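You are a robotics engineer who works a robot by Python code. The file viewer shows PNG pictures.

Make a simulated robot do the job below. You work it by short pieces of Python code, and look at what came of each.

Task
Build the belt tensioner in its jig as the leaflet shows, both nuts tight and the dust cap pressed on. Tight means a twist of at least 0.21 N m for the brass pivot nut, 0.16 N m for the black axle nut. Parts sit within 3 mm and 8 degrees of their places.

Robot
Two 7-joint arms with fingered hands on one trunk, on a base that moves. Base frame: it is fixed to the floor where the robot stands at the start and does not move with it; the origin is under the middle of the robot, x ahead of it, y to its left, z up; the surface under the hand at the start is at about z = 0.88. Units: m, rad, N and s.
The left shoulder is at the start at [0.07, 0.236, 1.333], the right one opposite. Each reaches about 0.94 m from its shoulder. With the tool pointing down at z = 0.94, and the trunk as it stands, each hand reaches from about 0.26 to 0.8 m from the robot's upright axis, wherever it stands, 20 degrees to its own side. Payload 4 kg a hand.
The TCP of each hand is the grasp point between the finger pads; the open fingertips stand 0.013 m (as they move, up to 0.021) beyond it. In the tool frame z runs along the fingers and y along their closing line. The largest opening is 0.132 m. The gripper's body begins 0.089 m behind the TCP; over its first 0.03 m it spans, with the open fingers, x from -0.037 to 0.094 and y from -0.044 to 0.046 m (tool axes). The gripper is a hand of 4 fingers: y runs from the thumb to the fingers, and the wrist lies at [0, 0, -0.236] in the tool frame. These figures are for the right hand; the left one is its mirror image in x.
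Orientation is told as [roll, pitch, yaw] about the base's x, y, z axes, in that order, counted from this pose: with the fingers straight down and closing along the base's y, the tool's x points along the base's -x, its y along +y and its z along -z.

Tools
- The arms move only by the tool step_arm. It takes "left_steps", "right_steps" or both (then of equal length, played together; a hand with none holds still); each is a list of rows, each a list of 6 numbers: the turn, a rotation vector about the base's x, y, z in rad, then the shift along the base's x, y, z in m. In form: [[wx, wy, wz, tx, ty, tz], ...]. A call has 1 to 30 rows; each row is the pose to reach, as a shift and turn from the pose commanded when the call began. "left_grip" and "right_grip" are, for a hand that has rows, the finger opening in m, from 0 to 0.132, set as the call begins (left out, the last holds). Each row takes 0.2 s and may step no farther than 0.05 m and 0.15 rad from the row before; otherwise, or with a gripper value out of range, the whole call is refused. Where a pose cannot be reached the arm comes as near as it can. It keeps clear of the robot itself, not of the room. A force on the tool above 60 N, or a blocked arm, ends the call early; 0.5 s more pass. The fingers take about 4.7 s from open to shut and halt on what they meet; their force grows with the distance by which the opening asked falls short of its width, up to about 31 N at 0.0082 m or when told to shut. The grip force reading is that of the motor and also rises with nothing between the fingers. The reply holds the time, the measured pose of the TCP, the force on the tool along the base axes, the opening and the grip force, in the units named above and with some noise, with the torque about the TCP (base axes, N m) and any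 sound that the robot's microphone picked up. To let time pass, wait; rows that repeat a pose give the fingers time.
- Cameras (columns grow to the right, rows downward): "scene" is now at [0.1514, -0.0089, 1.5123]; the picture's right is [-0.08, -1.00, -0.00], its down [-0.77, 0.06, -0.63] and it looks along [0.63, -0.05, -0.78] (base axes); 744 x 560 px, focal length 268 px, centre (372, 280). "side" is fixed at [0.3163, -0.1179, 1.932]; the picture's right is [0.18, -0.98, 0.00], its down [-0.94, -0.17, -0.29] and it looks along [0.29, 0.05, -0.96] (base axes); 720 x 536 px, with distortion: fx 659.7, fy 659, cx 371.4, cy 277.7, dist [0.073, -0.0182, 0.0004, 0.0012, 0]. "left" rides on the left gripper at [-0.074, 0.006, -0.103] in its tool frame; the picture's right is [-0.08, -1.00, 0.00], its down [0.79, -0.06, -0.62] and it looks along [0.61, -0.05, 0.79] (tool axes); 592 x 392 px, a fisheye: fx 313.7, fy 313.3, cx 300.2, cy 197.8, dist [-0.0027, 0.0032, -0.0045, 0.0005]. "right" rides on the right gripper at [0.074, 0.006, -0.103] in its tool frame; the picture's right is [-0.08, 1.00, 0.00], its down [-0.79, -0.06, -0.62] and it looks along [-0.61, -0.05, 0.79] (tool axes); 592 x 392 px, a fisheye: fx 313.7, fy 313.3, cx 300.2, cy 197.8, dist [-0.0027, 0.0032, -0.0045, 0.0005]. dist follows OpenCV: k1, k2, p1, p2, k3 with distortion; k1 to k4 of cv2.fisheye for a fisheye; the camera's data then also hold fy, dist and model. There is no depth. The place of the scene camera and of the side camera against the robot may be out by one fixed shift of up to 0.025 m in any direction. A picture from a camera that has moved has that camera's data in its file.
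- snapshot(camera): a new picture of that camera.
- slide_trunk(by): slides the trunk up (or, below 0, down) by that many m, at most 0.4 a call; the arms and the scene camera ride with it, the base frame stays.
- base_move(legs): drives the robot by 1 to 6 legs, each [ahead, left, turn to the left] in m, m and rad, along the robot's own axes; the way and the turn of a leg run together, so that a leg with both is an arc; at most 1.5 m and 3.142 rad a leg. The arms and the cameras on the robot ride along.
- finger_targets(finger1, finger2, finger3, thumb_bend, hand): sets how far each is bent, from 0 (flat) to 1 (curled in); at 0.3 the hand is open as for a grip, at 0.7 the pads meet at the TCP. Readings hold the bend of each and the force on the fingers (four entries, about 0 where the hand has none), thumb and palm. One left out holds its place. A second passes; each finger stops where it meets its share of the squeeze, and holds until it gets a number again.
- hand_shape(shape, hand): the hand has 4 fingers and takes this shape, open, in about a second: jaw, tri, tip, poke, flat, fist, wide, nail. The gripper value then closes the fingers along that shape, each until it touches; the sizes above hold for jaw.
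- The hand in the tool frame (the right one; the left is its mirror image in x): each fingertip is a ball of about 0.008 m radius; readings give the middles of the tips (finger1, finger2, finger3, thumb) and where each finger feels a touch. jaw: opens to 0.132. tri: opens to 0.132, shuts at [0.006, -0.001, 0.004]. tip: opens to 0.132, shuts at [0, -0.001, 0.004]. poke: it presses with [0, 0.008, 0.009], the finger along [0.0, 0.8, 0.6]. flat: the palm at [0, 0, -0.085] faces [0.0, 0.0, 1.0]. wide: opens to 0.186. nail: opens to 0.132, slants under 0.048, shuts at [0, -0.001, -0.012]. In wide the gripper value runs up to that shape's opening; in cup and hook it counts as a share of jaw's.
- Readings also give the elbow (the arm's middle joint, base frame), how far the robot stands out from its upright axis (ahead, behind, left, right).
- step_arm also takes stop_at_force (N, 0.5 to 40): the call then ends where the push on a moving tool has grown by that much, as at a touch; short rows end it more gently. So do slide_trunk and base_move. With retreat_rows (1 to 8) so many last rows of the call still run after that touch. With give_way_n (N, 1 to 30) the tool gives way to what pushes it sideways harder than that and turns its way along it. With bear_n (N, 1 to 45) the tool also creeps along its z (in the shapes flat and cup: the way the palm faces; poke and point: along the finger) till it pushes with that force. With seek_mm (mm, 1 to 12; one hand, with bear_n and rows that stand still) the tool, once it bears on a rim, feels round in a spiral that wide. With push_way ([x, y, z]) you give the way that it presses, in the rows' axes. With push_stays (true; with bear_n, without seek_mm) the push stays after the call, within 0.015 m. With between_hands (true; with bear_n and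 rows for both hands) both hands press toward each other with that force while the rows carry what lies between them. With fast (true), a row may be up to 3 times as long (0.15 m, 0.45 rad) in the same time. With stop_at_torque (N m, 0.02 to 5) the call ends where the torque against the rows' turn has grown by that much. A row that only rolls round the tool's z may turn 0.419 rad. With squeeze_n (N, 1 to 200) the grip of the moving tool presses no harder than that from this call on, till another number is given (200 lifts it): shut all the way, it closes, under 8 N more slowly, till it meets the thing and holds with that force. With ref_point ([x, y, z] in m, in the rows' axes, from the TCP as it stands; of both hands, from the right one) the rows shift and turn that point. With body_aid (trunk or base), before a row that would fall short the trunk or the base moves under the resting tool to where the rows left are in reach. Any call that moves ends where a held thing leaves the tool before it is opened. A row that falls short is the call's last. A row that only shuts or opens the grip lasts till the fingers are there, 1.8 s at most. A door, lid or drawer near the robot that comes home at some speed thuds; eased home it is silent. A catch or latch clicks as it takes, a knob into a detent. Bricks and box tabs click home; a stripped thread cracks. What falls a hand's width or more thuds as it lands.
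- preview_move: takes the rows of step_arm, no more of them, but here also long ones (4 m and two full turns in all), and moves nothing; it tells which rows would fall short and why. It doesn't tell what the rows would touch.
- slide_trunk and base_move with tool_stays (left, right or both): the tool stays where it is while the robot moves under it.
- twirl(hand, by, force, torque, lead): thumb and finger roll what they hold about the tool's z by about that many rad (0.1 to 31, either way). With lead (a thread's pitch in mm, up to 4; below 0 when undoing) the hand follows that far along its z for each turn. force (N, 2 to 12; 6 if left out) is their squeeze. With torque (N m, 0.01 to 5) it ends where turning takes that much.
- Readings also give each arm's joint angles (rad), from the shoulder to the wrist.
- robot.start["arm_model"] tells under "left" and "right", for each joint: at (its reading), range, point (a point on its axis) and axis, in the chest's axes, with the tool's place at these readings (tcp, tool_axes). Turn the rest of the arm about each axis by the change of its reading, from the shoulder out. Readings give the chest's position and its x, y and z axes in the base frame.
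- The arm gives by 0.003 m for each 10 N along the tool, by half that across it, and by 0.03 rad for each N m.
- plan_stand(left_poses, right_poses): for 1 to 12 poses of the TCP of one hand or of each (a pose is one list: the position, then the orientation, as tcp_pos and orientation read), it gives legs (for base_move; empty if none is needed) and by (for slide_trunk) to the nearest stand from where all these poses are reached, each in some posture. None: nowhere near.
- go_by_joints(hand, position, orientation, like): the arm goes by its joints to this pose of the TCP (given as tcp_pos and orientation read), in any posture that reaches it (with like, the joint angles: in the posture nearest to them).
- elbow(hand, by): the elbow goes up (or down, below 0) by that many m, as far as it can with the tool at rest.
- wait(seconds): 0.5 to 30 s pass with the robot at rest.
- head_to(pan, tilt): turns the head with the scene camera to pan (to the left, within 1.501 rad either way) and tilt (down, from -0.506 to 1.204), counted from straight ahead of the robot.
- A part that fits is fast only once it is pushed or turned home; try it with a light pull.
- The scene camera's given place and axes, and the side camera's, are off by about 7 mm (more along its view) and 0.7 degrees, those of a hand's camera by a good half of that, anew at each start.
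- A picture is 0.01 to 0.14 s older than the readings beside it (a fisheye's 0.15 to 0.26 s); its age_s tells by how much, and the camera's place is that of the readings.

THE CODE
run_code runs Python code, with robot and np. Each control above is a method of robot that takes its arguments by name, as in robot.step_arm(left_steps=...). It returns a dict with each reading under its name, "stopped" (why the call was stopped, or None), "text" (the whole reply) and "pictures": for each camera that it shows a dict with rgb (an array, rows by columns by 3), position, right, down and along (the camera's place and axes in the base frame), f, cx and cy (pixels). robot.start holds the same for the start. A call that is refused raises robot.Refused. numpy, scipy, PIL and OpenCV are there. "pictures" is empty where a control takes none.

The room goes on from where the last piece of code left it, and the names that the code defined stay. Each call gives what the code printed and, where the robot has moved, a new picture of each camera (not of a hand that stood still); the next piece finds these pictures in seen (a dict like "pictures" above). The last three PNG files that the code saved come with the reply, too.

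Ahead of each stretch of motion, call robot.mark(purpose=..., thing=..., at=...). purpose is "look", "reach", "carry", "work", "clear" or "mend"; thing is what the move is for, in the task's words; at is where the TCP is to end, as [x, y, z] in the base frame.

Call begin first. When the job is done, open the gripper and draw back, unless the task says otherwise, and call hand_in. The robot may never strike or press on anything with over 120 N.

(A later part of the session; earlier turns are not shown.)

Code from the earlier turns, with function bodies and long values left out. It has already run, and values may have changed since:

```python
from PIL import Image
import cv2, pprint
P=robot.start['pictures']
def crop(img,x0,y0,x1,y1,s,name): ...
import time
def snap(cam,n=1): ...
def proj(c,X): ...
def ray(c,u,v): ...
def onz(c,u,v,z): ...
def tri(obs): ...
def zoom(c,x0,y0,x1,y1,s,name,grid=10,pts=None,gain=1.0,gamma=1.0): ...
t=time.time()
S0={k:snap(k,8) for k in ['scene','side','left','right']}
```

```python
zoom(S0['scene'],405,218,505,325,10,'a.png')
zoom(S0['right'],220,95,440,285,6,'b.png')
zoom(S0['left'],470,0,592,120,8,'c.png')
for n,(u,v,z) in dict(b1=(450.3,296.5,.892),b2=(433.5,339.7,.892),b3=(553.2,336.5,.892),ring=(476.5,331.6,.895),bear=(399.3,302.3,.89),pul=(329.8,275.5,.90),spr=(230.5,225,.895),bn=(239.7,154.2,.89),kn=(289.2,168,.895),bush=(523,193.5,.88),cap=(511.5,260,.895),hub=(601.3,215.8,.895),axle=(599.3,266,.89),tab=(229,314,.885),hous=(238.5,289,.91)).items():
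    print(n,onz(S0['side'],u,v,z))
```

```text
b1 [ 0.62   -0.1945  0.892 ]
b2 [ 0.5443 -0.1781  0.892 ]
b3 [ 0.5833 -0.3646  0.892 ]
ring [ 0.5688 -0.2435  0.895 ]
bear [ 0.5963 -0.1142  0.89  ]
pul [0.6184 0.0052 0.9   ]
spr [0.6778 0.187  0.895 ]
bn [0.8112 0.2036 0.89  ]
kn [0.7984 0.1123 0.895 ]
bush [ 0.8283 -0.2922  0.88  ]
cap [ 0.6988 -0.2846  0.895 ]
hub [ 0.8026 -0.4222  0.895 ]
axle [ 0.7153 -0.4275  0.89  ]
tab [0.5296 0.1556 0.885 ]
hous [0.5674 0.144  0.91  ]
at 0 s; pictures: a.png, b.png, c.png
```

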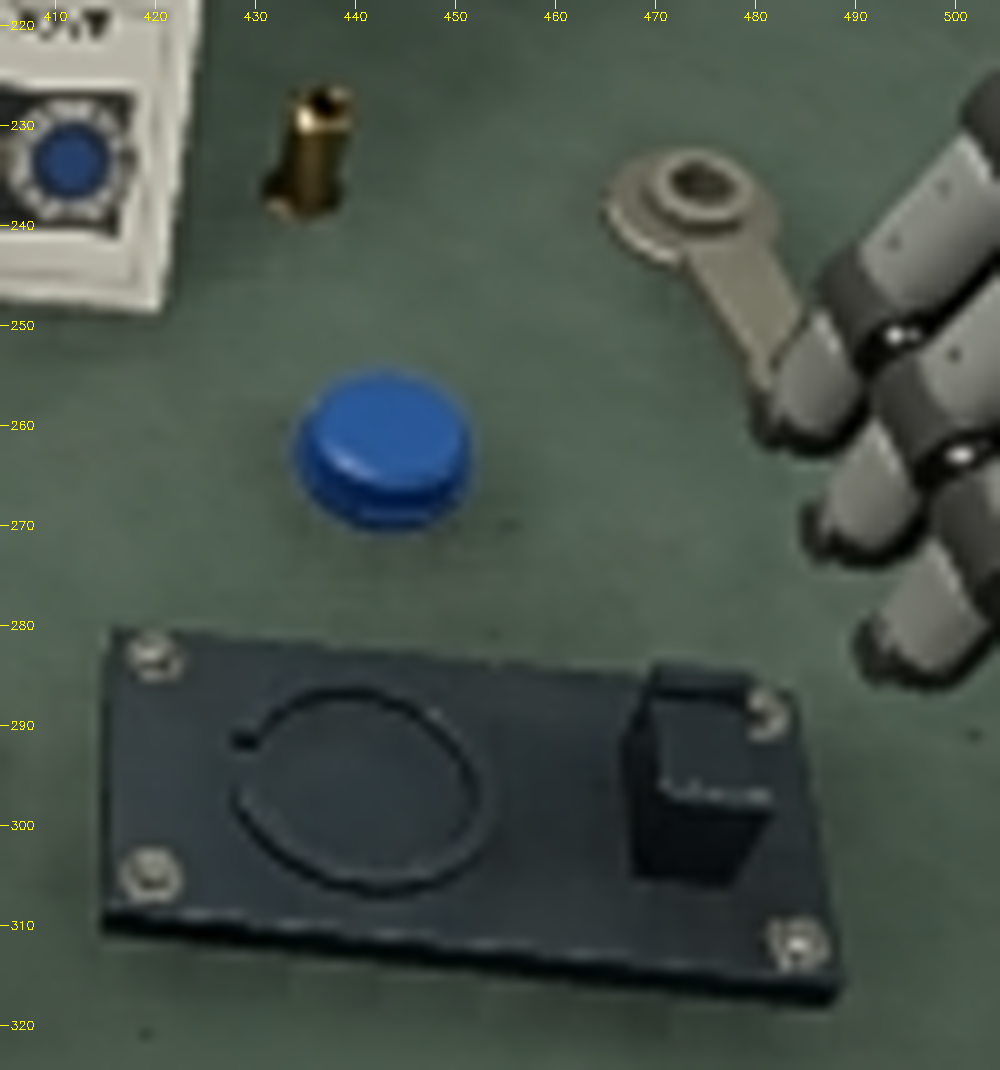

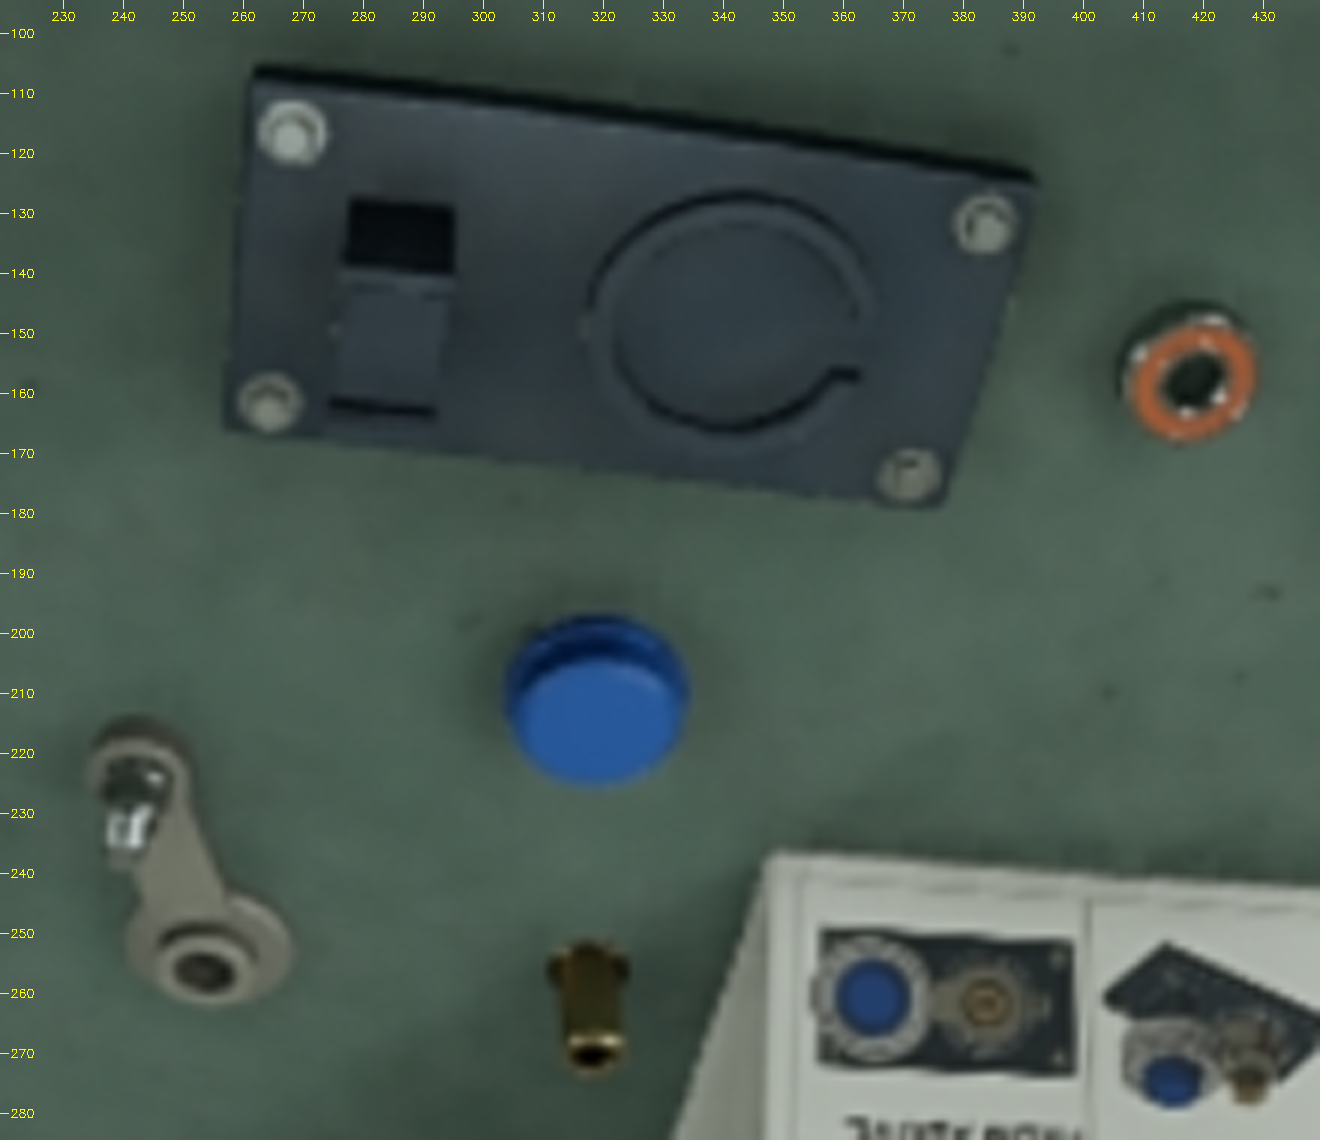

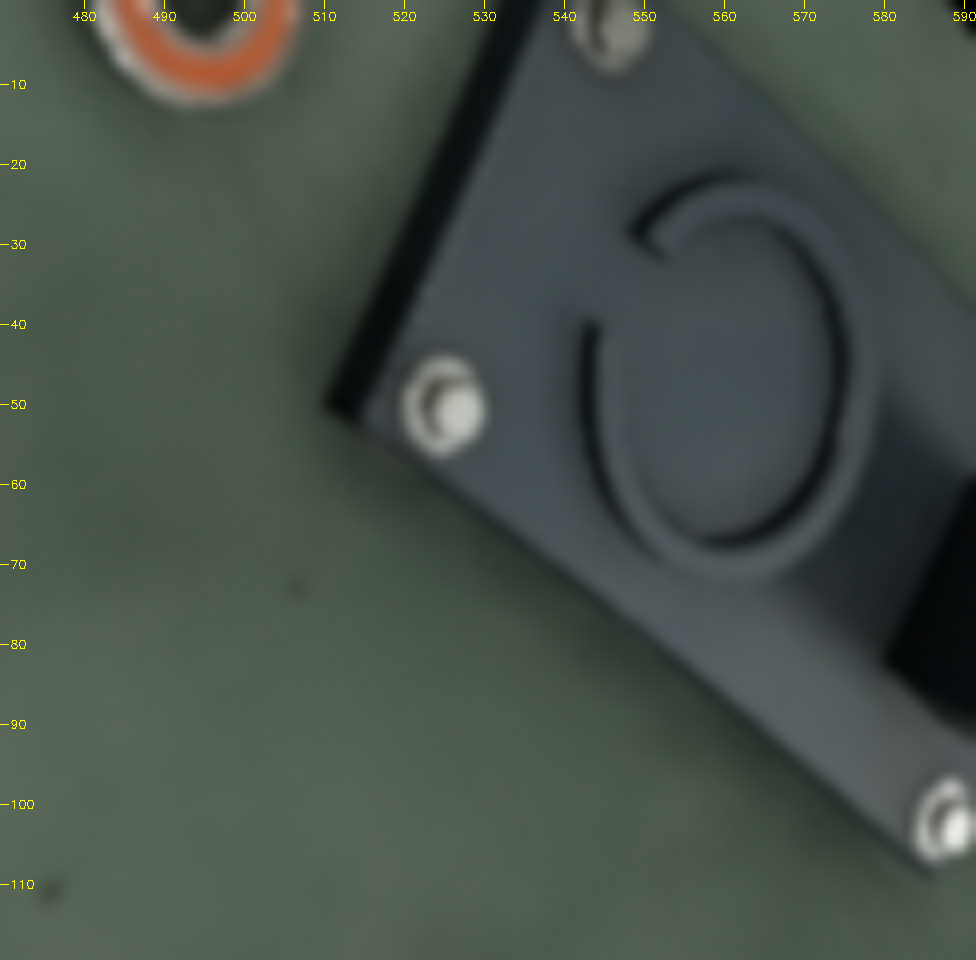

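```python
from scipy.spatial.transform import Rotation as Rot
from scipy.optimize import least_squares
R0=np.diag([-1.,1,-1])
def Rof(o): return Rot.from_euler('xyz',o).as_matrix()@R0
def oof(R): return Rot.from_matrix(R@R0.T).as_euler('xyz')
def ortho(c,z,x0,x1,y0,y1,res):
    xs=np.arange(x1,x0,-res); ys=np.arange(y1,y0,-res)
    X,Y=np.meshgrid(xs,ys,indexing='ij')
    p=proj(c,np.stack([X.ravel(),Y.ravel(),np.full(X.size,z)],1)).astype(np.float32)
    return cv2.remap(c['rgb'],p[:,0].reshape(X.shape),p[:,1].reshape(X.shape),cv2.INTER_CUBIC)
def specks(c,thr=5,sig=1.3):
    g=c['rgb'].astype(np.float32); L=g.mean(2)
    a=cv2.GaussianBlur(L,(0,0),sig); b=cv2.medianBlur(cv2.GaussianBlur(L,(0,0),0.7).astype(np.uint8),int(sig*8)|1).astype(np.float32)
    b=cv2.GaussianBlur(b,(0,0),2)
    d=b-a
    mat=((g[...,1]>g[...,0]+4)&(g[...,1]>g[...,2]+2)&(L>40)&(L<140)).astype(np.uint8)
    mat=cv2.erode(cv2.morphologyEx(mat,cv2.MORPH_CLOSE,np.ones((5,5))),np.ones((11,11)))
    m=(d==cv2.dilate(d,np.ones((7,7))))&(d>thr)&(mat>0)
    out=[]
    for v,u in zip(*np.nonzero(m)):
        r=int(2.5*sig+.5)
        if v<r or u<r or v>=L.shape[0]-r or u>=L.shape[1]-r: continue
        w=np.maximum(d[v-r:v+r+1,u-r:u+r+1]-0.45*d[v,u],0); yy,xx=np.mgrid[-r:r+1,-r:r+1]
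        uu=u+(w*xx).sum()/w.sum(); vv=v+(w*yy).sum()/w.sum()
        if ray(c,uu,vv)[2]>-0.2: continue
        X=onz(c,uu,vv,0.88)
        if -0.75<X[1]<0.27 and 0.47+0.2*X[1]<X[0]<0.98: out.append((uu,vv,d[v,u],X[0],X[1]))
    return np.array(out)
for k in S0:
    print(k);print(specks(S0[k],3))
st=robot.start
ims=[]
for h in ['left','right']:
    tips=np.array(st[h+'_tcp_pos'])+np.array(st[h+'_fingertips'])@Rof(st[h+'_orientation']).T
    for k in S0: print(h,k,proj(S0[k],tips).round(1).tolist())
r=robot.snapshot(camera='left'); print(r['text']); print(r.keys())
```

```text
scene
[[308.3748 261.6494   4.2026   0.7557   0.1471]
 [315.1911 271.2515   4.0464   0.7127   0.1231]
 [376.9436 273.3286   4.1386   0.6883  -0.0682]
 [559.9322 277.9802   3.1135   0.6236  -0.6238]
 [584.2753 318.5391   8.0984   0.4809  -0.6151]
 [273.9577 319.8216   9.7357   0.5463   0.2256]
 [375.771  327.472    7.8735   0.5003  -0.0474]
 [601.5975 332.704    3.2219   0.4363  -0.6355]
 [612.2817 340.3352   4.1251   0.4133  -0.6494]
 [452.2493 340.6906   3.4794   0.4461  -0.2396]
 [411.9734 344.1792   5.8097   0.445   -0.1349]
 [554.6459 349.2933   3.3213   0.4019  -0.4894]]
side
[[589.1699 150.0852   5.9566   0.9301  -0.3959]
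 [305.7497 176.4884   6.4719   0.7946   0.0839]
 [681.4159 186.2744   3.4867   0.887   -0.5546]
 [234.8305 190.4523   3.9585   0.7468   0.1991]
 [268.146  195.5981   6.0657   0.7476   0.1404]
 [218.6713 200.2467   3.1443   0.7239   0.222 ]
 [709.9314 204.8284   4.0447   0.8603  -0.6024]
 [276.5038 220.1276   3.1073   0.7056   0.1164]
 [672.7721 219.807    5.6275   0.8225  -0.5436]
 [698.0301 226.2099   9.4793   0.8179  -0.5848]
 [389.3806 233.9345   4.1563   0.7147  -0.0779]
 [415.2161 237.5094   4.5685   0.716   -0.1222]
 [383.3943 252.3227   9.7949   0.6803  -0.0735]
 [663.6316 257.8826  17.0023   0.7516  -0.5324]
 [715.8553 279.1732   8.0864   0.7291  -0.616 ]
 [267.7609 282.7089   3.0554   0.5939   0.1065]
 [529.2206 282.1309   3.6422   0.671   -0.3201]
 [686.8895 287.1456   8.0455   0.7072  -0.5714]
 [658.2714 312.2191  16.3346   0.6566  -0.5287]
 [629.4267 346.2226   3.2592   0.5922  -0.4871]
 [593.9619 347.9784   7.4255   0.5793  -0.4325]
 [349.6745 358.6101  13.1837   0.4927  -0.051 ]
 [423.9452 365.7705   3.7225   0.5023  -0.17  ]]
left
[[430.7893  60.5691  14.1287   0.4847  -0.0456]
 [506.6417  72.8615   3.371    0.4944  -0.1617]
 [527.9037 122.8751   3.9308   0.4311  -0.2326]]
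right
[[338.1592  62.2703   5.9006   0.4254  -0.2315]
 [ 81.6217  83.4831   4.7286   0.3932  -0.6329]
 [213.3902  85.358    4.9819   0.4419  -0.4079]
 [459.2261  97.2733  10.3228   0.4786  -0.044 ]
 [387.8819 102.9231   3.5541   0.4886  -0.1598]
 [505.3855 108.4351  13.3082   0.4942   0.0499]
 [108.7002 115.4373  12.8599   0.4588  -0.599 ]
 [567.8387 128.1658  11.2481   0.5251   0.2237]
 [531.5133 133.2855  11.5934   0.5395   0.1254]
 [189.3454 149.8163   5.656    0.542   -0.4708]
 [ 64.2635 158.8583   3.2904   0.5232  -0.745 ]
 [224.6978 159.2069   4.7773   0.5657  -0.4155]
 [258.2437 164.5679  17.1023   0.581   -0.3626]
 [375.556  177.6083  17.9051   0.6209  -0.1723]
 [430.9338 193.3029   6.979    0.662   -0.065 ]
 [297.5669 197.8931   3.1669   0.6535  -0.3055]
 [185.0393 199.4898  12.7455   0.6411  -0.5087]
 [404.424  209.7535   4.5939   0.6967  -0.1117]
 [ 90.0986 211.1408   3.4032   0.6543  -0.747 ]
 [240.2173 215.5108  18.5908   0.6859  -0.4131]
 [173.9933 220.388    4.0965   0.6897  -0.5488]
 [230.0812 223.3237   3.6173   0.7038  -0.4366]
 [240.1297 225.7228  26.3941   0.7111  -0.4185]
 [253.9872 229.6215   6.8767   0.7228  -0.3939]
 [197.6561 235.9637  10.0368   0.7336  -0.5117]
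 [341.8014 248.805   12.8108   0.7895  -0.2281]
 [186.1297 256.9163   3.5539   0.7957  -0.559 ]
 [338.5613 258.0761  10.434    0.8175  -0.2344]
 [184.0288 269.4363   4.3128   0.8385  -0.5797]
 [331.7658 277.2883   9.8202   0.8818  -0.2489]
 [329.6752 282.921    9.2143   0.9026  -0.2537]]
left scene [[252.7, 271.2], [250.1, 281.2], [247.5, 291.7], [333.2, 275.4]]
left side [[157.3, 287.5], [152.0, 305.5], [146.8, 324.0], [270.7, 325.7]]
left left [[122.0, 120.2], [132.5, 167.1], [144.0, 207.9], [461.3, 190.2]]
left right [[654.9, 199.9], [661.8, 185.5], [668.7, 170.6], [610.3, 192.4]]
right scene [[494.0, 289.1], [488.5, 277.2], [483.4, 265.9], [582.8, 270.9]]
right side [[462.3, 440.6], [465.1, 419.0], [468.2, 397.8], [605.2, 445.8]]
right left [[627.0, 332.9], [642.2, 318.3], [657.9, 302.4], [680.7, 297.2]]
right right [[477.0, 124.4], [466.0, 170.6], [454.9, 210.5], [138.3, 192.4]]
taken
dict_keys(['stopped', 'text', 'taken', 'pictures'])
at 0 s; pictures: none, as the robot has not moved
```

```python
AM=robot.start['arm_model']
def fk(h,q,full=False):
    m=AM[h]; R=np.eye(3); t=np.zeros(3); pts=[]
    for i in range(7):
        a=np.array(m['axis'][i]);a/=np.linalg.norm(a); p=np.array(m['point'][i])
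        pts.append(R@p+t)
        Ri=Rot.from_rotvec(a*(q[i]-m['at'][i])).as_matrix()
        t=t+R@(p-Ri@p); R=R@Ri
    P_=R@np.array(m['tcp'])+t; Rt=R@np.array(m['tool_axes']).T
    return (P_,Rt,pts) if full else (P_,Rt)
def ik(h,p,R,q0,w=0.002):
    rg=np.array(AM[h]['range'])
    def f(q):
        P_,Rt=fk(h,q)
        return np.r_[(P_-p),0.3*Rot.from_matrix(Rt@R.T).as_rotvec(),w*(q-q0)*np.array([1,1,1,1,1,1,.1])]
    s=least_squares(f,np.clip(q0,rg[:,0]+.06,rg[:,1]-.06),bounds=(rg[:,0]+.05,rg[:,1]-.05))
    return s.x,np.linalg.norm(s.fun[:6])
for h in AM:
    pts=np.array(AM[h]['point']); print(h,np.linalg.norm(pts[3]-pts[1]),np.linalg.norm(pts[5]-pts[3]))
print('table edge',onz(S0['side'],109,316,.88),onz(S0['side'],560,516,.88),onz(S0['scene'],221,343,.88),onz(S0['scene'],722,402,.88))
print('base front',tri([(S0['scene'],345,461),(S0['side'],280,483)]),tri([(S0['scene'],399,457),(S0['side'],366,498)]))
print('leg',onz(S0['scene'],310,411,0),onz(S0['scene'],520,440,0))
print('leaflet',tri([(S0['scene'],420.5,248.5),(S0['side'],483.2,216.8)]),tri([(S0['scene'],433.5,146),(S0['side'],552.5,46)]),onz(S0['side'],255.5,131.5,.88))
tasks={'left':[('hous',.555,.148,.90),('spr',.665,.19,.90),('bn',.80,.205,.89),('kn',.785,.115,.89),('pul',.605,.01,.9),('piv',.555,-.232,.95),('axl',.536,-.32,.99),('axlhi',.536,-.32,1.04)],
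'right':[('bush',.81,-.278,.91),('arm',.745,-.407,.89),('bear',.582,-.105,.89),('cap',.685,-.272,.89),('piv',.555,-.232,.94),('axl',.536,-.32,.98)]}
for stand in [(0,0,0),(0.12,-0.06,0),(0.15,-0.08,0),(0.14,-0.09,-0.08)]:
    print(stand)
    Rb=Rot.from_euler('z',stand[2]).as_matrix(); cb=np.array([stand[0],stand[1],1.334])
    for h in tasks:
        for n,x,y,z in tasks[h]:
            q,e=ik(h,Rb.T@(np.array([x,y,z])-cb),Rb.T@R0,np.array(AM[h]['at']))
            print('  ',h,n,round(e,4),q.round(2))
```

```text
left 0.34871859715248915 0.3197601132098874
right 0.34874731540185366 0.3236759181650683
table edge [0.494  0.3464 0.88  ] [ 0.318  -0.4011  0.88  ] [0.4883 0.3503 0.88  ] [ 0.2518 -0.7957  0.88  ]
base front (array([0.2708, 0.0908, 0.2752]), [0.005240872846184037, 0.005240872846184039]) (array([ 0.2703, -0.1178,  0.2638]), [0.007583014191257317, 0.007583014191257309])
leg [0.5265 0.2845 0.    ] [ 0.3101 -0.7482  0.    ]
leaflet (array([ 0.7699, -0.2244,  0.8932]), [0.0051423643888607535, 0.00514236438886077]) (array([ 0.9196, -0.2553,  1.1552]), [0.005527635924404173, 0.005527635924404256]) [0.8645 0.1894 0.88  ]
(0, 0, 0)
   left hous 0.0 [ 1.74  0.34 -2.27  1.52 -0.93  0.19 -1.95]
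   left spr 0.0001 [ 1.64  0.18 -2.37  0.94 -0.93  0.49 -2.24]
   left bn 0.0646 [ 1.44 -0.01 -2.52  0.3  -0.83  0.75 -2.39]
   left kn 0.0612 [ 1.44 -0.13 -2.52  0.31 -0.85  0.74 -2.27]
   left pul 0.0 [ 1.66 -0.08 -2.3   1.05 -0.94  0.42 -1.9 ]
   left piv 0.0587 [ 1.45 -0.35 -1.64  0.8  -1.33 -0.07 -2.  ]
   left axl 0.1075 [ 1.51 -0.35 -1.62  0.95 -1.26 -0.04 -1.85]
   left axlhi 0.1064 [ 1.66 -0.35 -1.67  0.99 -1.26  0.11 -1.77]
   right bush 0.1968 [-1.1   2.52  0.52  1.46 -0.52  0.31  0.92]
   right arm 0.1428 [-1.1   2.52  0.31  1.38 -0.44  0.39  0.87]
   right bear 0.1461 [-1.1   2.52  0.66  1.93 -0.62  0.1   1.22]
   right cap 0.1282 [-1.1   2.52  0.48  1.61 -0.55  0.26  0.98]
   right piv 0.047 [-1.1   2.52  0.63  1.82 -0.77  0.2   1.11]
   right axl 0.0 [-1.02  2.52  0.51  1.74 -0.81  0.33  1.  ]
(0.12, -0.06, 0)
   left hous 0.0 [ 1.81  0.62 -2.34  2.01 -0.92 -0.06 -1.85]
   left spr 0.0 [ 1.77  0.57 -2.32  1.6  -0.93  0.15 -2.12]
   left bn 0.0001 [ 1.61  0.24 -2.44  0.82 -0.89  0.58 -2.36]
   left kn 0.0001 [ 1.62  0.14 -2.38  0.91 -0.91  0.5  -2.22]
   left pul 0.0 [ 1.75  0.22 -2.23  1.72 -0.93  0.09 -1.68]
   left piv 0.0001 [ 1.71 -0.35 -2.    1.29 -1.15  0.25 -1.47]
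   left axl 0.0468 [ 1.52 -0.35 -1.62  1.21 -1.42 -0.04 -1.58]
   left axlhi 0.0459 [ 1.67 -0.35 -1.63  1.26 -1.4   0.11 -1.52]
   right bush 0.1381 [-1.1   2.52  0.58  1.65 -0.61  0.24  1.02]
   right arm 0.0748 [-1.1   2.52  0.36  1.59 -0.53  0.31  0.94]
   right bear 0.1451 [-1.1   2.52  0.71  2.18 -0.64 -0.01  1.39]
   right cap 0.0872 [-1.1   2.52  0.54  1.85 -0.62  0.14  1.12]
   right piv 0.0367 [-1.1   2.52  0.7   2.15 -0.82  0.02  1.37]
   right axl 0.0 [-0.92  2.47  0.51  2.2  -0.81  0.09  1.29]
(0.15, -0.08, 0)
   left hous 0.0 [ 1.83  0.7  -2.37  2.11 -0.93 -0.13 -1.85]
   left spr 0.0 [ 1.8   0.66 -2.35  1.72 -0.92  0.09 -2.12]
   left bn 0.0 [ 1.65  0.38 -2.36  1.03 -0.92  0.43 -2.38]
   left kn 0.0 [ 1.66  0.27 -2.32  1.13 -0.93  0.37 -2.2 ]
   left pul 0.0 [ 1.76  0.29 -2.24  1.85 -0.93  0.02 -1.64]
   left piv 0.0 [ 1.83 -0.33 -2.09  1.51 -0.98  0.28 -1.28]
   left axl 0.032 [ 1.55 -0.35 -1.65  1.31 -1.42 -0.   -1.48]
   left axlhi 0.0308 [ 1.69 -0.35 -1.64  1.35 -1.42  0.13 -1.43]
   right bush 0.1289 [-1.1   2.52  0.61  1.71 -0.63  0.21  1.06]
   right arm 0.0624 [-1.1   2.52  0.38  1.66 -0.55  0.27  0.97]
   right bear 0.1526 [-1.1   2.52  0.72  2.24 -0.64 -0.04  1.44]
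   right cap 0.0839 [-1.1   2.52  0.56  1.93 -0.63  0.1   1.18]
   right piv 0.0433 [-1.1   2.52  0.73  2.24 -0.82 -0.02  1.44]
   right axl 0.0 [-0.92  2.49  0.54  2.3  -0.81  0.03  1.39]
(0.14, -0.09, -0.08)
   left hous 0.0 [ 1.86  0.83 -2.42  2.14 -0.93 -0.15 -1.89]
   left spr 0.0 [ 1.83  0.79 -2.38  1.75 -0.93  0.08 -2.15]
   left bn 0.0 [ 1.66  0.51 -2.36  1.07 -0.92  0.4  -2.39]
   left kn 0.0 [ 1.67  0.4  -2.32  1.18 -0.93  0.34 -2.2 ]
   left pul 0.0 [ 1.78  0.41 -2.27  1.9  -0.93 -0.   -1.64]
   left piv 0.0 [ 1.83 -0.21 -2.1   1.59 -0.98  0.25 -1.26]
   left axl 0.0046 [ 1.61 -0.35 -1.72  1.25 -1.42  0.08 -1.45]
   left axlhi 0.0032 [ 1.75 -0.35 -1.71  1.29 -1.42  0.22 -1.41]
   right bush 0.1686 [-1.1   2.52  0.67  1.75 -0.61  0.19  1.03]
   right arm 0.0973 [-1.1   2.52  0.48  1.69 -0.58  0.23  0.94]
   right bear 0.184 [-1.1   2.52  0.76  2.24 -0.62 -0.03  1.37]
   right cap 0.1195 [-1.1   2.52  0.62  1.94 -0.63  0.09  1.13]
   right piv 0.0733 [-1.1   2.52  0.77  2.22 -0.8   0.01  1.37]
   right axl 0.0 [-1.09  2.52  0.79  2.2  -0.97  0.06  1.35]
at 0 s; pictures: none, as the robot has not moved
```

```python
rng=np.random.default_rng(0)
def margin(h,q):
    rg=np.array(AM[h]['range']); return np.minimum(q-rg[:,0],rg[:,1]-q)
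def ikm(h,p,R,q0):
    rg=np.array(AM[h]['range'])
    def f(q):
        P_,Rt=fk(h,q)
        return np.r_[(P_-p),0.3*Rot.from_matrix(Rt@R.T).as_rotvec(),0.001*(q-q0)[:6],0.01*np.maximum(0,0.4-margin(h,q))[:6]]
    s=least_squares(f,np.clip(q0,rg[:,0]+.06,rg[:,1]-.06),bounds=(np.r_[rg[:6,0]+.03,-9],np.r_[rg[:6,1]-.03,9]))
    return s.x,np.linalg.norm(s.fun[:6])
stand=(0.13,-0.12,-0.2)
Rb=Rot.from_euler('z',stand[2]).as_matrix(); cb=np.array([stand[0],stand[1],1.334])
rg=np.array(AM['right']['range'])
for i in range(14):
    q,e=ikm('right',Rb.T@(np.array([.555,-.232,.94])-cb),Rb.T@R0,rng.uniform(rg[:,0],rg[:,1]))
    if e<1e-3: print(q.round(2),Rb@fk('right',q,True)[2][3]+cb)
for stand in [(0.13,-0.12,-0.2),(0.15,-0.15,-0.12),(0.15,-0.12,-0.2)]:
    print(stand)
    Rb=Rot.from_euler('z',stand[2]).as_matrix(); cb=np.array([stand[0],stand[1],1.334])
    for h in tasks:
        for n,x,y,z in tasks[h]:
            q,e=ikm(h,Rb.T@(np.array([x,y,z])-cb),Rb.T@R0,np.array([1.8,.5,-2.1,1.8,-1,.2,-1.6 if h=='left' else 1.4]))
            print('  ',h,n,round(e,4),q.round(2),(Rb@fk(h,q,True)[2][3]+cb).round(2))
print(robot.plan_stand(left_poses=[[x,y,z,0,0,0] for n,x,y,z in tasks['left']],right_poses=[[x,y,z,0,0,0] for n,x,y,z in tasks['right']])['text'])
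```

```text
[ 1.73  0.2  -2.04  1.85 -1.11  0.04 -4.87] [ 0.4762 -0.4737  1.3778]
[ 1.76  0.19 -2.07  1.85 -1.08  0.06 -4.86] [ 0.4763 -0.4702  1.3849]
[ 1.76  0.19 -2.07  1.85 -1.08  0.06  1.42] [ 0.4763 -0.4702  1.3848]
[ 1.75  0.19 -2.06  1.85 -1.08  0.05  1.42] [ 0.4763 -0.4705  1.3842]
(0.13, -0.12, -0.2)
   left hous 0.0 [ 1.71  1.21 -2.19  2.16 -1.13 -0.22 -2.05] [0.45 0.38 1.34]
   left spr 0.0 [ 1.72  1.1  -2.18  1.76 -1.09 -0.02 -2.31] [0.48 0.36 1.34]
   left bn 0.0 [ 1.6   0.78 -2.17  1.1  -1.06  0.27 -2.56] [0.55 0.27 1.33]
   left kn 0.0 [ 1.63  0.68 -2.17  1.25 -1.05  0.21 -2.33] [0.56 0.24 1.33]
   left pul 0.0 [ 1.7   0.72 -2.17  1.98 -1.06 -0.1  -1.74] [0.56 0.25 1.35]
   left piv 0.0 [ 1.78  0.05 -2.06  1.76 -1.07  0.13 -1.25] [0.58 0.02 1.39]
   left axl 0.0001 [ 1.84 -0.18 -1.99  1.55 -1.11  0.28 -1.21] [ 0.54 -0.05  1.41]
   left axlhi 0.0001 [ 1.97 -0.17 -1.96  1.59 -1.1   0.39 -1.17] [ 0.53 -0.05  1.45]
   right bush 0.0148 [ 1.49 -0.29 -2.54  0.39 -0.96  0.79  0.79] [ 0.49 -0.31  1.28]
   right arm 0.0 [ 1.56  0.16 -2.18  0.87 -1.08  0.37  0.61] [ 0.48 -0.46  1.31]
   right bear 0.0001 [ 1.58 -0.17 -2.03  1.43 -1.12  0.07  1.41] [ 0.5  -0.35  1.33]
   right cap 0.0 [ 1.63  0.08 -2.17  1.25 -1.02  0.23  1.02] [ 0.49 -0.43  1.34]
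   right piv 0.0 [ 1.78  0.18 -2.09  1.86 -1.05  0.07  1.44] [ 0.48 -0.47  1.39]
   right axl 0.0 [ 1.91  0.44 -2.14  2.04 -1.07  0.09  1.34] [ 0.43 -0.55  1.43]
(0.15, -0.15, -0.12)
   left hous 0.0 [ 1.71  1.19 -2.19  2.16 -1.13 -0.22 -2.12] [0.43 0.37 1.34]
   left spr 0.0 [ 1.72  1.07 -2.18  1.75 -1.09 -0.01 -2.36] [0.47 0.34 1.34]
   left bn 0.0 [ 1.6   0.73 -2.17  1.08 -1.06  0.28 -2.6 ] [0.54 0.25 1.32]
   left kn 0.0 [ 1.63  0.65 -2.17  1.25 -1.05  0.21 -2.37] [0.56 0.23 1.33]
   left pul 0.0 [ 1.7   0.71 -2.17  2.01 -1.06 -0.12 -1.78] [0.55 0.25 1.35]
   left piv 0.0 [ 1.79  0.03 -2.05  1.82 -1.07  0.1  -1.25] [0.58 0.02 1.4 ]
   left axl 0.0001 [ 1.85 -0.19 -1.96  1.64 -1.11  0.25 -1.19] [ 0.56 -0.06  1.42]
   left axlhi 0.0001 [ 1.97 -0.18 -1.93  1.67 -1.1   0.35 -1.16] [ 0.54 -0.05  1.46]
   right bush 0.0005 [ 1.52 -0.18 -2.29  0.52 -1.12  0.57  0.73] [ 0.53 -0.35  1.3 ]
   right arm 0.0 [ 1.61  0.32 -2.17  1.17 -1.04  0.26  0.78] [ 0.51 -0.52  1.33]
   right bear 0.0001 [ 1.59 -0.14 -2.03  1.51 -1.11  0.05  1.54] [ 0.53 -0.35  1.33]
   right cap 0.0 [ 1.65  0.16 -2.17  1.42 -1.    0.16  1.17] [ 0.53 -0.46  1.35]
   right piv 0.0 [ 1.78  0.21 -2.09  1.96 -1.05  0.02  1.58] [ 0.52 -0.48  1.39]
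   right axl 0.0 [ 1.91  0.47 -2.14  2.17 -1.07  0.04  1.49] [ 0.48 -0.56  1.43]
(0.15, -0.12, -0.2)
   left hous 0.0001 [ 1.7   1.24 -2.19  2.22 -1.14 -0.26 -2.03] [0.46 0.39 1.33]
   left spr 0.0 [ 1.73  1.15 -2.18  1.84 -1.1  -0.06 -2.29] [0.49 0.37 1.34]
   left bn 0.0 [ 1.62  0.84 -2.17  1.22 -1.06  0.22 -2.52] [0.56 0.28 1.33]
   left kn 0.0 [ 1.64  0.73 -2.17  1.35 -1.05  0.17 -2.29] [0.57 0.25 1.34]
   left pul 0.0 [ 1.7   0.74 -2.17  2.05 -1.07 -0.14 -1.69] [0.57 0.25 1.35]
   left piv 0.0 [ 1.79  0.04 -2.05  1.81 -1.07  0.11 -1.19] [0.59 0.02 1.4 ]
   left axl 0.0001 [ 1.84 -0.19 -1.97  1.6  -1.11  0.26 -1.15] [ 0.56 -0.06  1.41]
   left axlhi 0.0001 [ 1.97 -0.17 -1.94  1.64 -1.1   0.37 -1.12] [ 0.55 -0.05  1.46]
   right bush 0.0013 [ 1.51 -0.29 -2.54  0.44 -0.97  0.79  0.81] [ 0.51 -0.32  1.29]
   right arm 0.0 [ 1.59  0.23 -2.17  1.03 -1.06  0.31  0.67] [ 0.49 -0.48  1.32]
   right bear 0.0001 [ 1.59 -0.15 -2.03  1.51 -1.11  0.04  1.47] [ 0.52 -0.35  1.33]
   right cap 0.0 [ 1.65  0.11 -2.17  1.36 -1.01  0.19  1.08] [ 0.51 -0.45  1.34]
   right piv 0.0 [ 1.78  0.2  -2.09  1.93 -1.05  0.04  1.49] [ 0.49 -0.47  1.39]
   right axl 0.0 [ 1.91  0.46 -2.14  2.11 -1.07  0.06  1.38] [ 0.45 -0.55  1.43]
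legs: [[0.225, -0.15, 0.0]]
by: 0.0
at 0 s; pictures: scene, side
```

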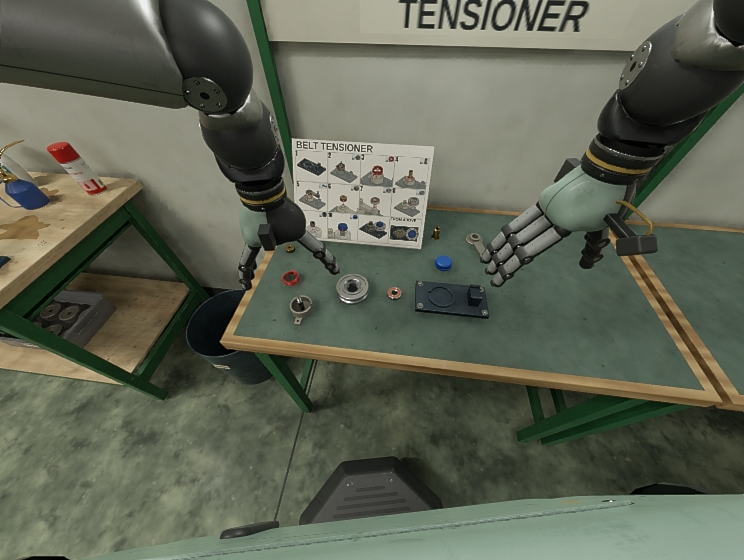

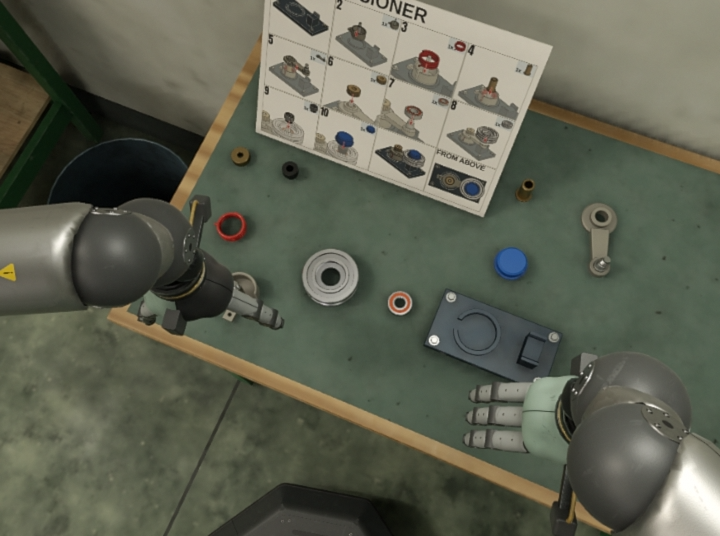

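```python
for stand in [(0.19,-0.16,-0.08)]:
    Rb=Rot.from_euler('z',stand[2]).as_matrix(); cb=np.array([stand[0],stand[1],1.334])
    for h in tasks:
        for n,x,y,z in tasks[h]:
          for dz in (0,0.09):
            q,e=ikm(h,Rb.T@(np.array([x,y,z+dz])-cb),Rb.T@R0,np.array([1.8,.5,-2.1,1.8,-1,.2,-1.6 if h=='left' else 1.4]))
            print('  ',h,n,dz,round(e,4),q.round(2),(Rb@fk(h,q,True)[2][3]+cb).round(2))
for i in range(3):
    p=robot.snapshot(camera='left')['pictures']['left']; print(p['position'],p['right'],p['along'])
zoom(S0['left'],215,0,325,45,8,'a.png')
zoom(S0['right'],520,100,580,175,10,'b.png')
```

```text
left hous 0 0.0001 [ 1.69  1.23 -2.19  2.24 -1.14 -0.27 -2.12] [0.44 0.38 1.33]
   left hous 0.09 0.0002 [ 2.05  1.27 -2.25  2.38 -1.32 -0.06 -2.01] [0.42 0.38 1.38]
   left spr 0 0.0 [ 1.72  1.11 -2.18  1.86 -1.1  -0.06 -2.35] [0.48 0.35 1.34]
   left spr 0.09 0.0001 [ 2.02  1.14 -2.25  1.96 -1.26  0.07 -2.29] [0.46 0.36 1.39]
   left bn 0 0.0 [ 1.63  0.79 -2.17  1.25 -1.05  0.21 -2.56] [0.56 0.28 1.33]
   left bn 0.09 0.0 [ 1.86  0.82 -2.23  1.37 -1.17  0.28 -2.53] [0.54 0.29 1.39]
   left kn 0 0.0 [ 1.65  0.69 -2.17  1.41 -1.04  0.14 -2.32] [0.57 0.25 1.34]
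   left kn 0.09 0.0 [ 1.87  0.72 -2.22  1.53 -1.14  0.24 -2.27] [0.56 0.26 1.4 ]
   left pul 0 0.0 [ 1.69  0.71 -2.17  2.11 -1.07 -0.17 -1.73] [0.57 0.25 1.35]
   left pul 0.09 0.0001 [ 1.98  0.72 -2.2   2.24 -1.11  0.03 -1.63] [0.55 0.26 1.43]
   left piv 0 0.0 [ 1.79 -0.01 -2.03  1.92 -1.07  0.06 -1.16] [0.61 0.01 1.4 ]
   left piv 0.09 0.0 [ 2.01  0.03 -1.94  2.01 -1.07  0.26 -1.1 ] [0.59 0.03 1.47]
   left axl 0 0.0001 [ 1.85 -0.23 -1.92  1.73 -1.12  0.21 -1.1 ] [ 0.59 -0.06  1.42]
   left axl 0.09 0.0001 [ 2.08 -0.19 -1.84  1.79 -1.09  0.42 -1.05] [ 0.56 -0.05  1.49]
   left axlhi 0 0.0001 [ 1.98 -0.21 -1.88  1.77 -1.1   0.32 -1.07] [ 0.57 -0.06  1.46]
   left axlhi 0.09 0.0001 [ 2.21 -0.16 -1.81  1.79 -1.09  0.54 -1.05] [ 0.54 -0.04  1.53]
   right bush 0 0.0 [ 1.62  0.06 -2.17  1.02 -1.07  0.35  0.96] [ 0.59 -0.42  1.34]
   right bush 0.09 0.0 [ 1.83  0.08 -2.2   1.16 -1.1   0.47  1.03] [ 0.58 -0.43  1.41]
   right arm 0 0.0 [ 1.65  0.47 -2.17  1.44 -1.02  0.14  0.91] [ 0.55 -0.56  1.34]
   right arm 0.09 0.0 [ 1.86  0.49 -2.19  1.56 -1.09  0.26  0.97] [ 0.54 -0.57  1.41]
   right bear 0 0.0001 [ 1.6  -0.12 -2.03  1.66 -1.11 -0.01  1.69] [ 0.58 -0.36  1.33]
   right bear 0.09 0.0 [ 1.84 -0.1  -1.97  1.8  -1.09  0.17  1.8 ] [ 0.57 -0.36  1.42]
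   right cap 0 0.0 [ 1.68  0.24 -2.17  1.63 -1.    0.07  1.29] [ 0.57 -0.49  1.35]
   right cap 0.09 0.0 [ 1.87  0.28 -2.12  1.75 -1.07  0.2   1.36] [ 0.56 -0.5   1.42]
   right piv 0 0.0 [ 1.79  0.22 -2.09  2.1  -1.06 -0.04  1.73] [ 0.57 -0.48  1.39]
   right piv 0.09 0.0 [ 2.01  0.26 -2.01  2.2  -1.07  0.17  1.8 ] [ 0.55 -0.49  1.47]
   right axl 0 0.0001 [ 1.92  0.51 -2.14  2.32 -1.08 -0.03  1.64] [ 0.53 -0.57  1.43]
   right axl 0.09 0.0001 [ 2.19  0.54 -2.08  2.39 -1.08  0.24  1.7 ] [ 0.49 -0.57  1.5 ]
[0.5458 0.1168 1.2419] [ 0.0782 -0.997  -0.0003] [-0.6154 -0.048  -0.7868]
[0.5458 0.1168 1.2419] [ 0.0782 -0.997  -0.0003] [-0.6154 -0.048  -0.7868]
[0.5458 0.1168 1.2419] [ 0.0782 -0.997  -0.0003] [-0.6154 -0.048  -0.7868]
at 0 s; pictures: a.png, b.png
```

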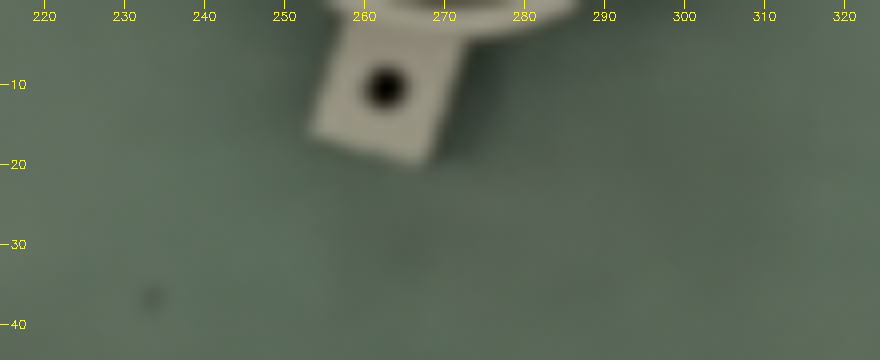

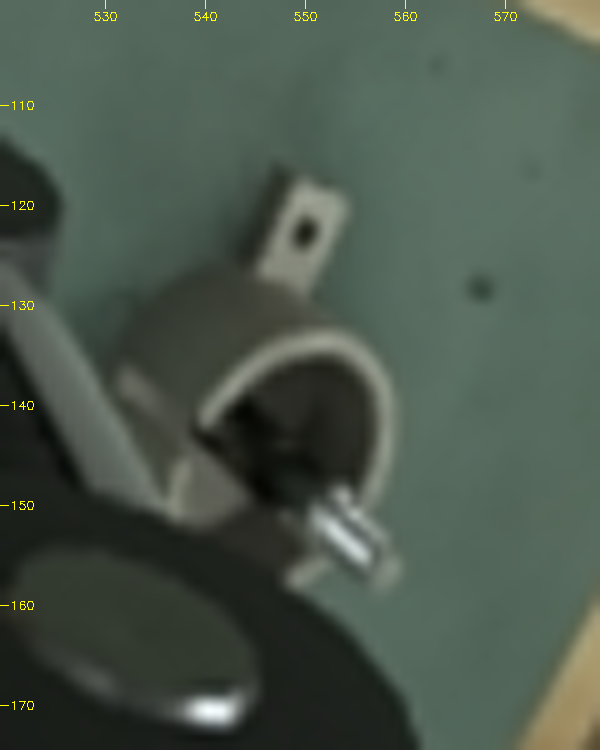

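```python
ST=dict(robot.start); LOG=[]
def upd(r,show=None):
    for k,v in r.items():
        if k not in('pictures',): ST[k]=v
    LOG.append({k:v for k,v in r.items() if k!='pictures'})
    if show:
        other='right' if show=='left' else 'left'
        skip=(other+'_','trunk travel','stands out','chest axes','head pan',show+'_elbow') if show!='both' else ()
        print(' | '.join(l for l in r['text'].split('\n') if not l.startswith(skip)))
    return r
robot.mark(purpose='reach',thing='the bench with the jig and the housing',at=[0.666,-0.086,1.14])
r=upd(robot.base_move(legs=[[0.193,-0.147,-0.088]]),'both')
S1={k:snap(k,6) for k in ['scene','side','left','right']}
for k,v in S1.items(): print(k,v['position'],v['along'])
```

```text
time_s: 2.4 | left_tcp_pos: [0.6688, -0.0855, 1.1394] | left_orientation: [0.004, 0.004, -0.088] | left_contact_force: [0.1, 0.7, 0.0] | left_wrist_torque: [-0.01, 0.02, 0.03] | left_finger_gap: 0.1318 | left_gripper_force: 0.1 | left_shape: jaw | left_bend: [0.3, 0.3, 0.3, 0.3] | left_finger forces: [0.1, 0.1, 0.1, 0.1, 0.0, 0.1] | left_fingertips: [[-0.0236, 0.0743, 0.005], [-0.0001, 0.0746, 0.0056], [0.0237, 0.0743, 0.0056], [-0.0003, -0.0757, 0.004]] | left_joint angles: [2.248, 0.447, -2.047, 1.983, -1.185, 0.489, -1.656] | left_elbow: [0.5512, 0.1757, 1.5247] | right_tcp_pos: [0.558, -0.4691, 1.203] | right_orientation: [0.002, 0.003, -0.088] | right_contact_force: [0.6, -0.5, 0.5] | right_wrist_torque: [-0.02, 0.01, -0.01] | right_finger_gap: 0.1321 | right_gripper_force: 0.0 | right_shape: jaw | right_bend: [0.3, 0.3, 0.3, 0.3] | right_finger forces: [0.0, 0.1, 0.0, 0.1, 0.1, 0.1] | right_fingertips: [[0.0232, 0.0739, 0.0049], [0.0002, 0.0738, 0.0052], [-0.023, 0.0736, 0.0051], [0.0005, -0.0754, 0.0039]] | right_joint angles: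 [-0.267, 2.372, 0.578, 2.278, -1.121, 0.67, 1.215] | right_elbow: [0.3103, -0.6322, 1.5777] | trunk travel left (down, up): [-0.812, 0.128] | robot x, y, heading: [0.1873, -0.1557, -0.089] | stands out: [0.574, 0.288, 0.434, 0.548] | chest position: [0.1926, -0.1554, 1.332] | chest axes: [[0.996, -0.0889, -0.0039], [0.0889, 0.996, 0.0012], [0.0037, -0.0015, 1.0]] | head pan, tilt: [-0.082, 0.887]
scene [ 0.3388 -0.1775  1.5121] [ 0.6205 -0.1066 -0.7769]
side [ 0.3163 -0.1179  1.932 ] [ 0.2876  0.0513 -0.9564]
left [ 0.7421 -0.0868  1.2424] [-0.6197  0.0081 -0.7848]
right [ 0.485  -0.4586  1.305 ] [ 0.606  -0.1003 -0.7891]
at 2 s; pictures: scene, right, left, side
```

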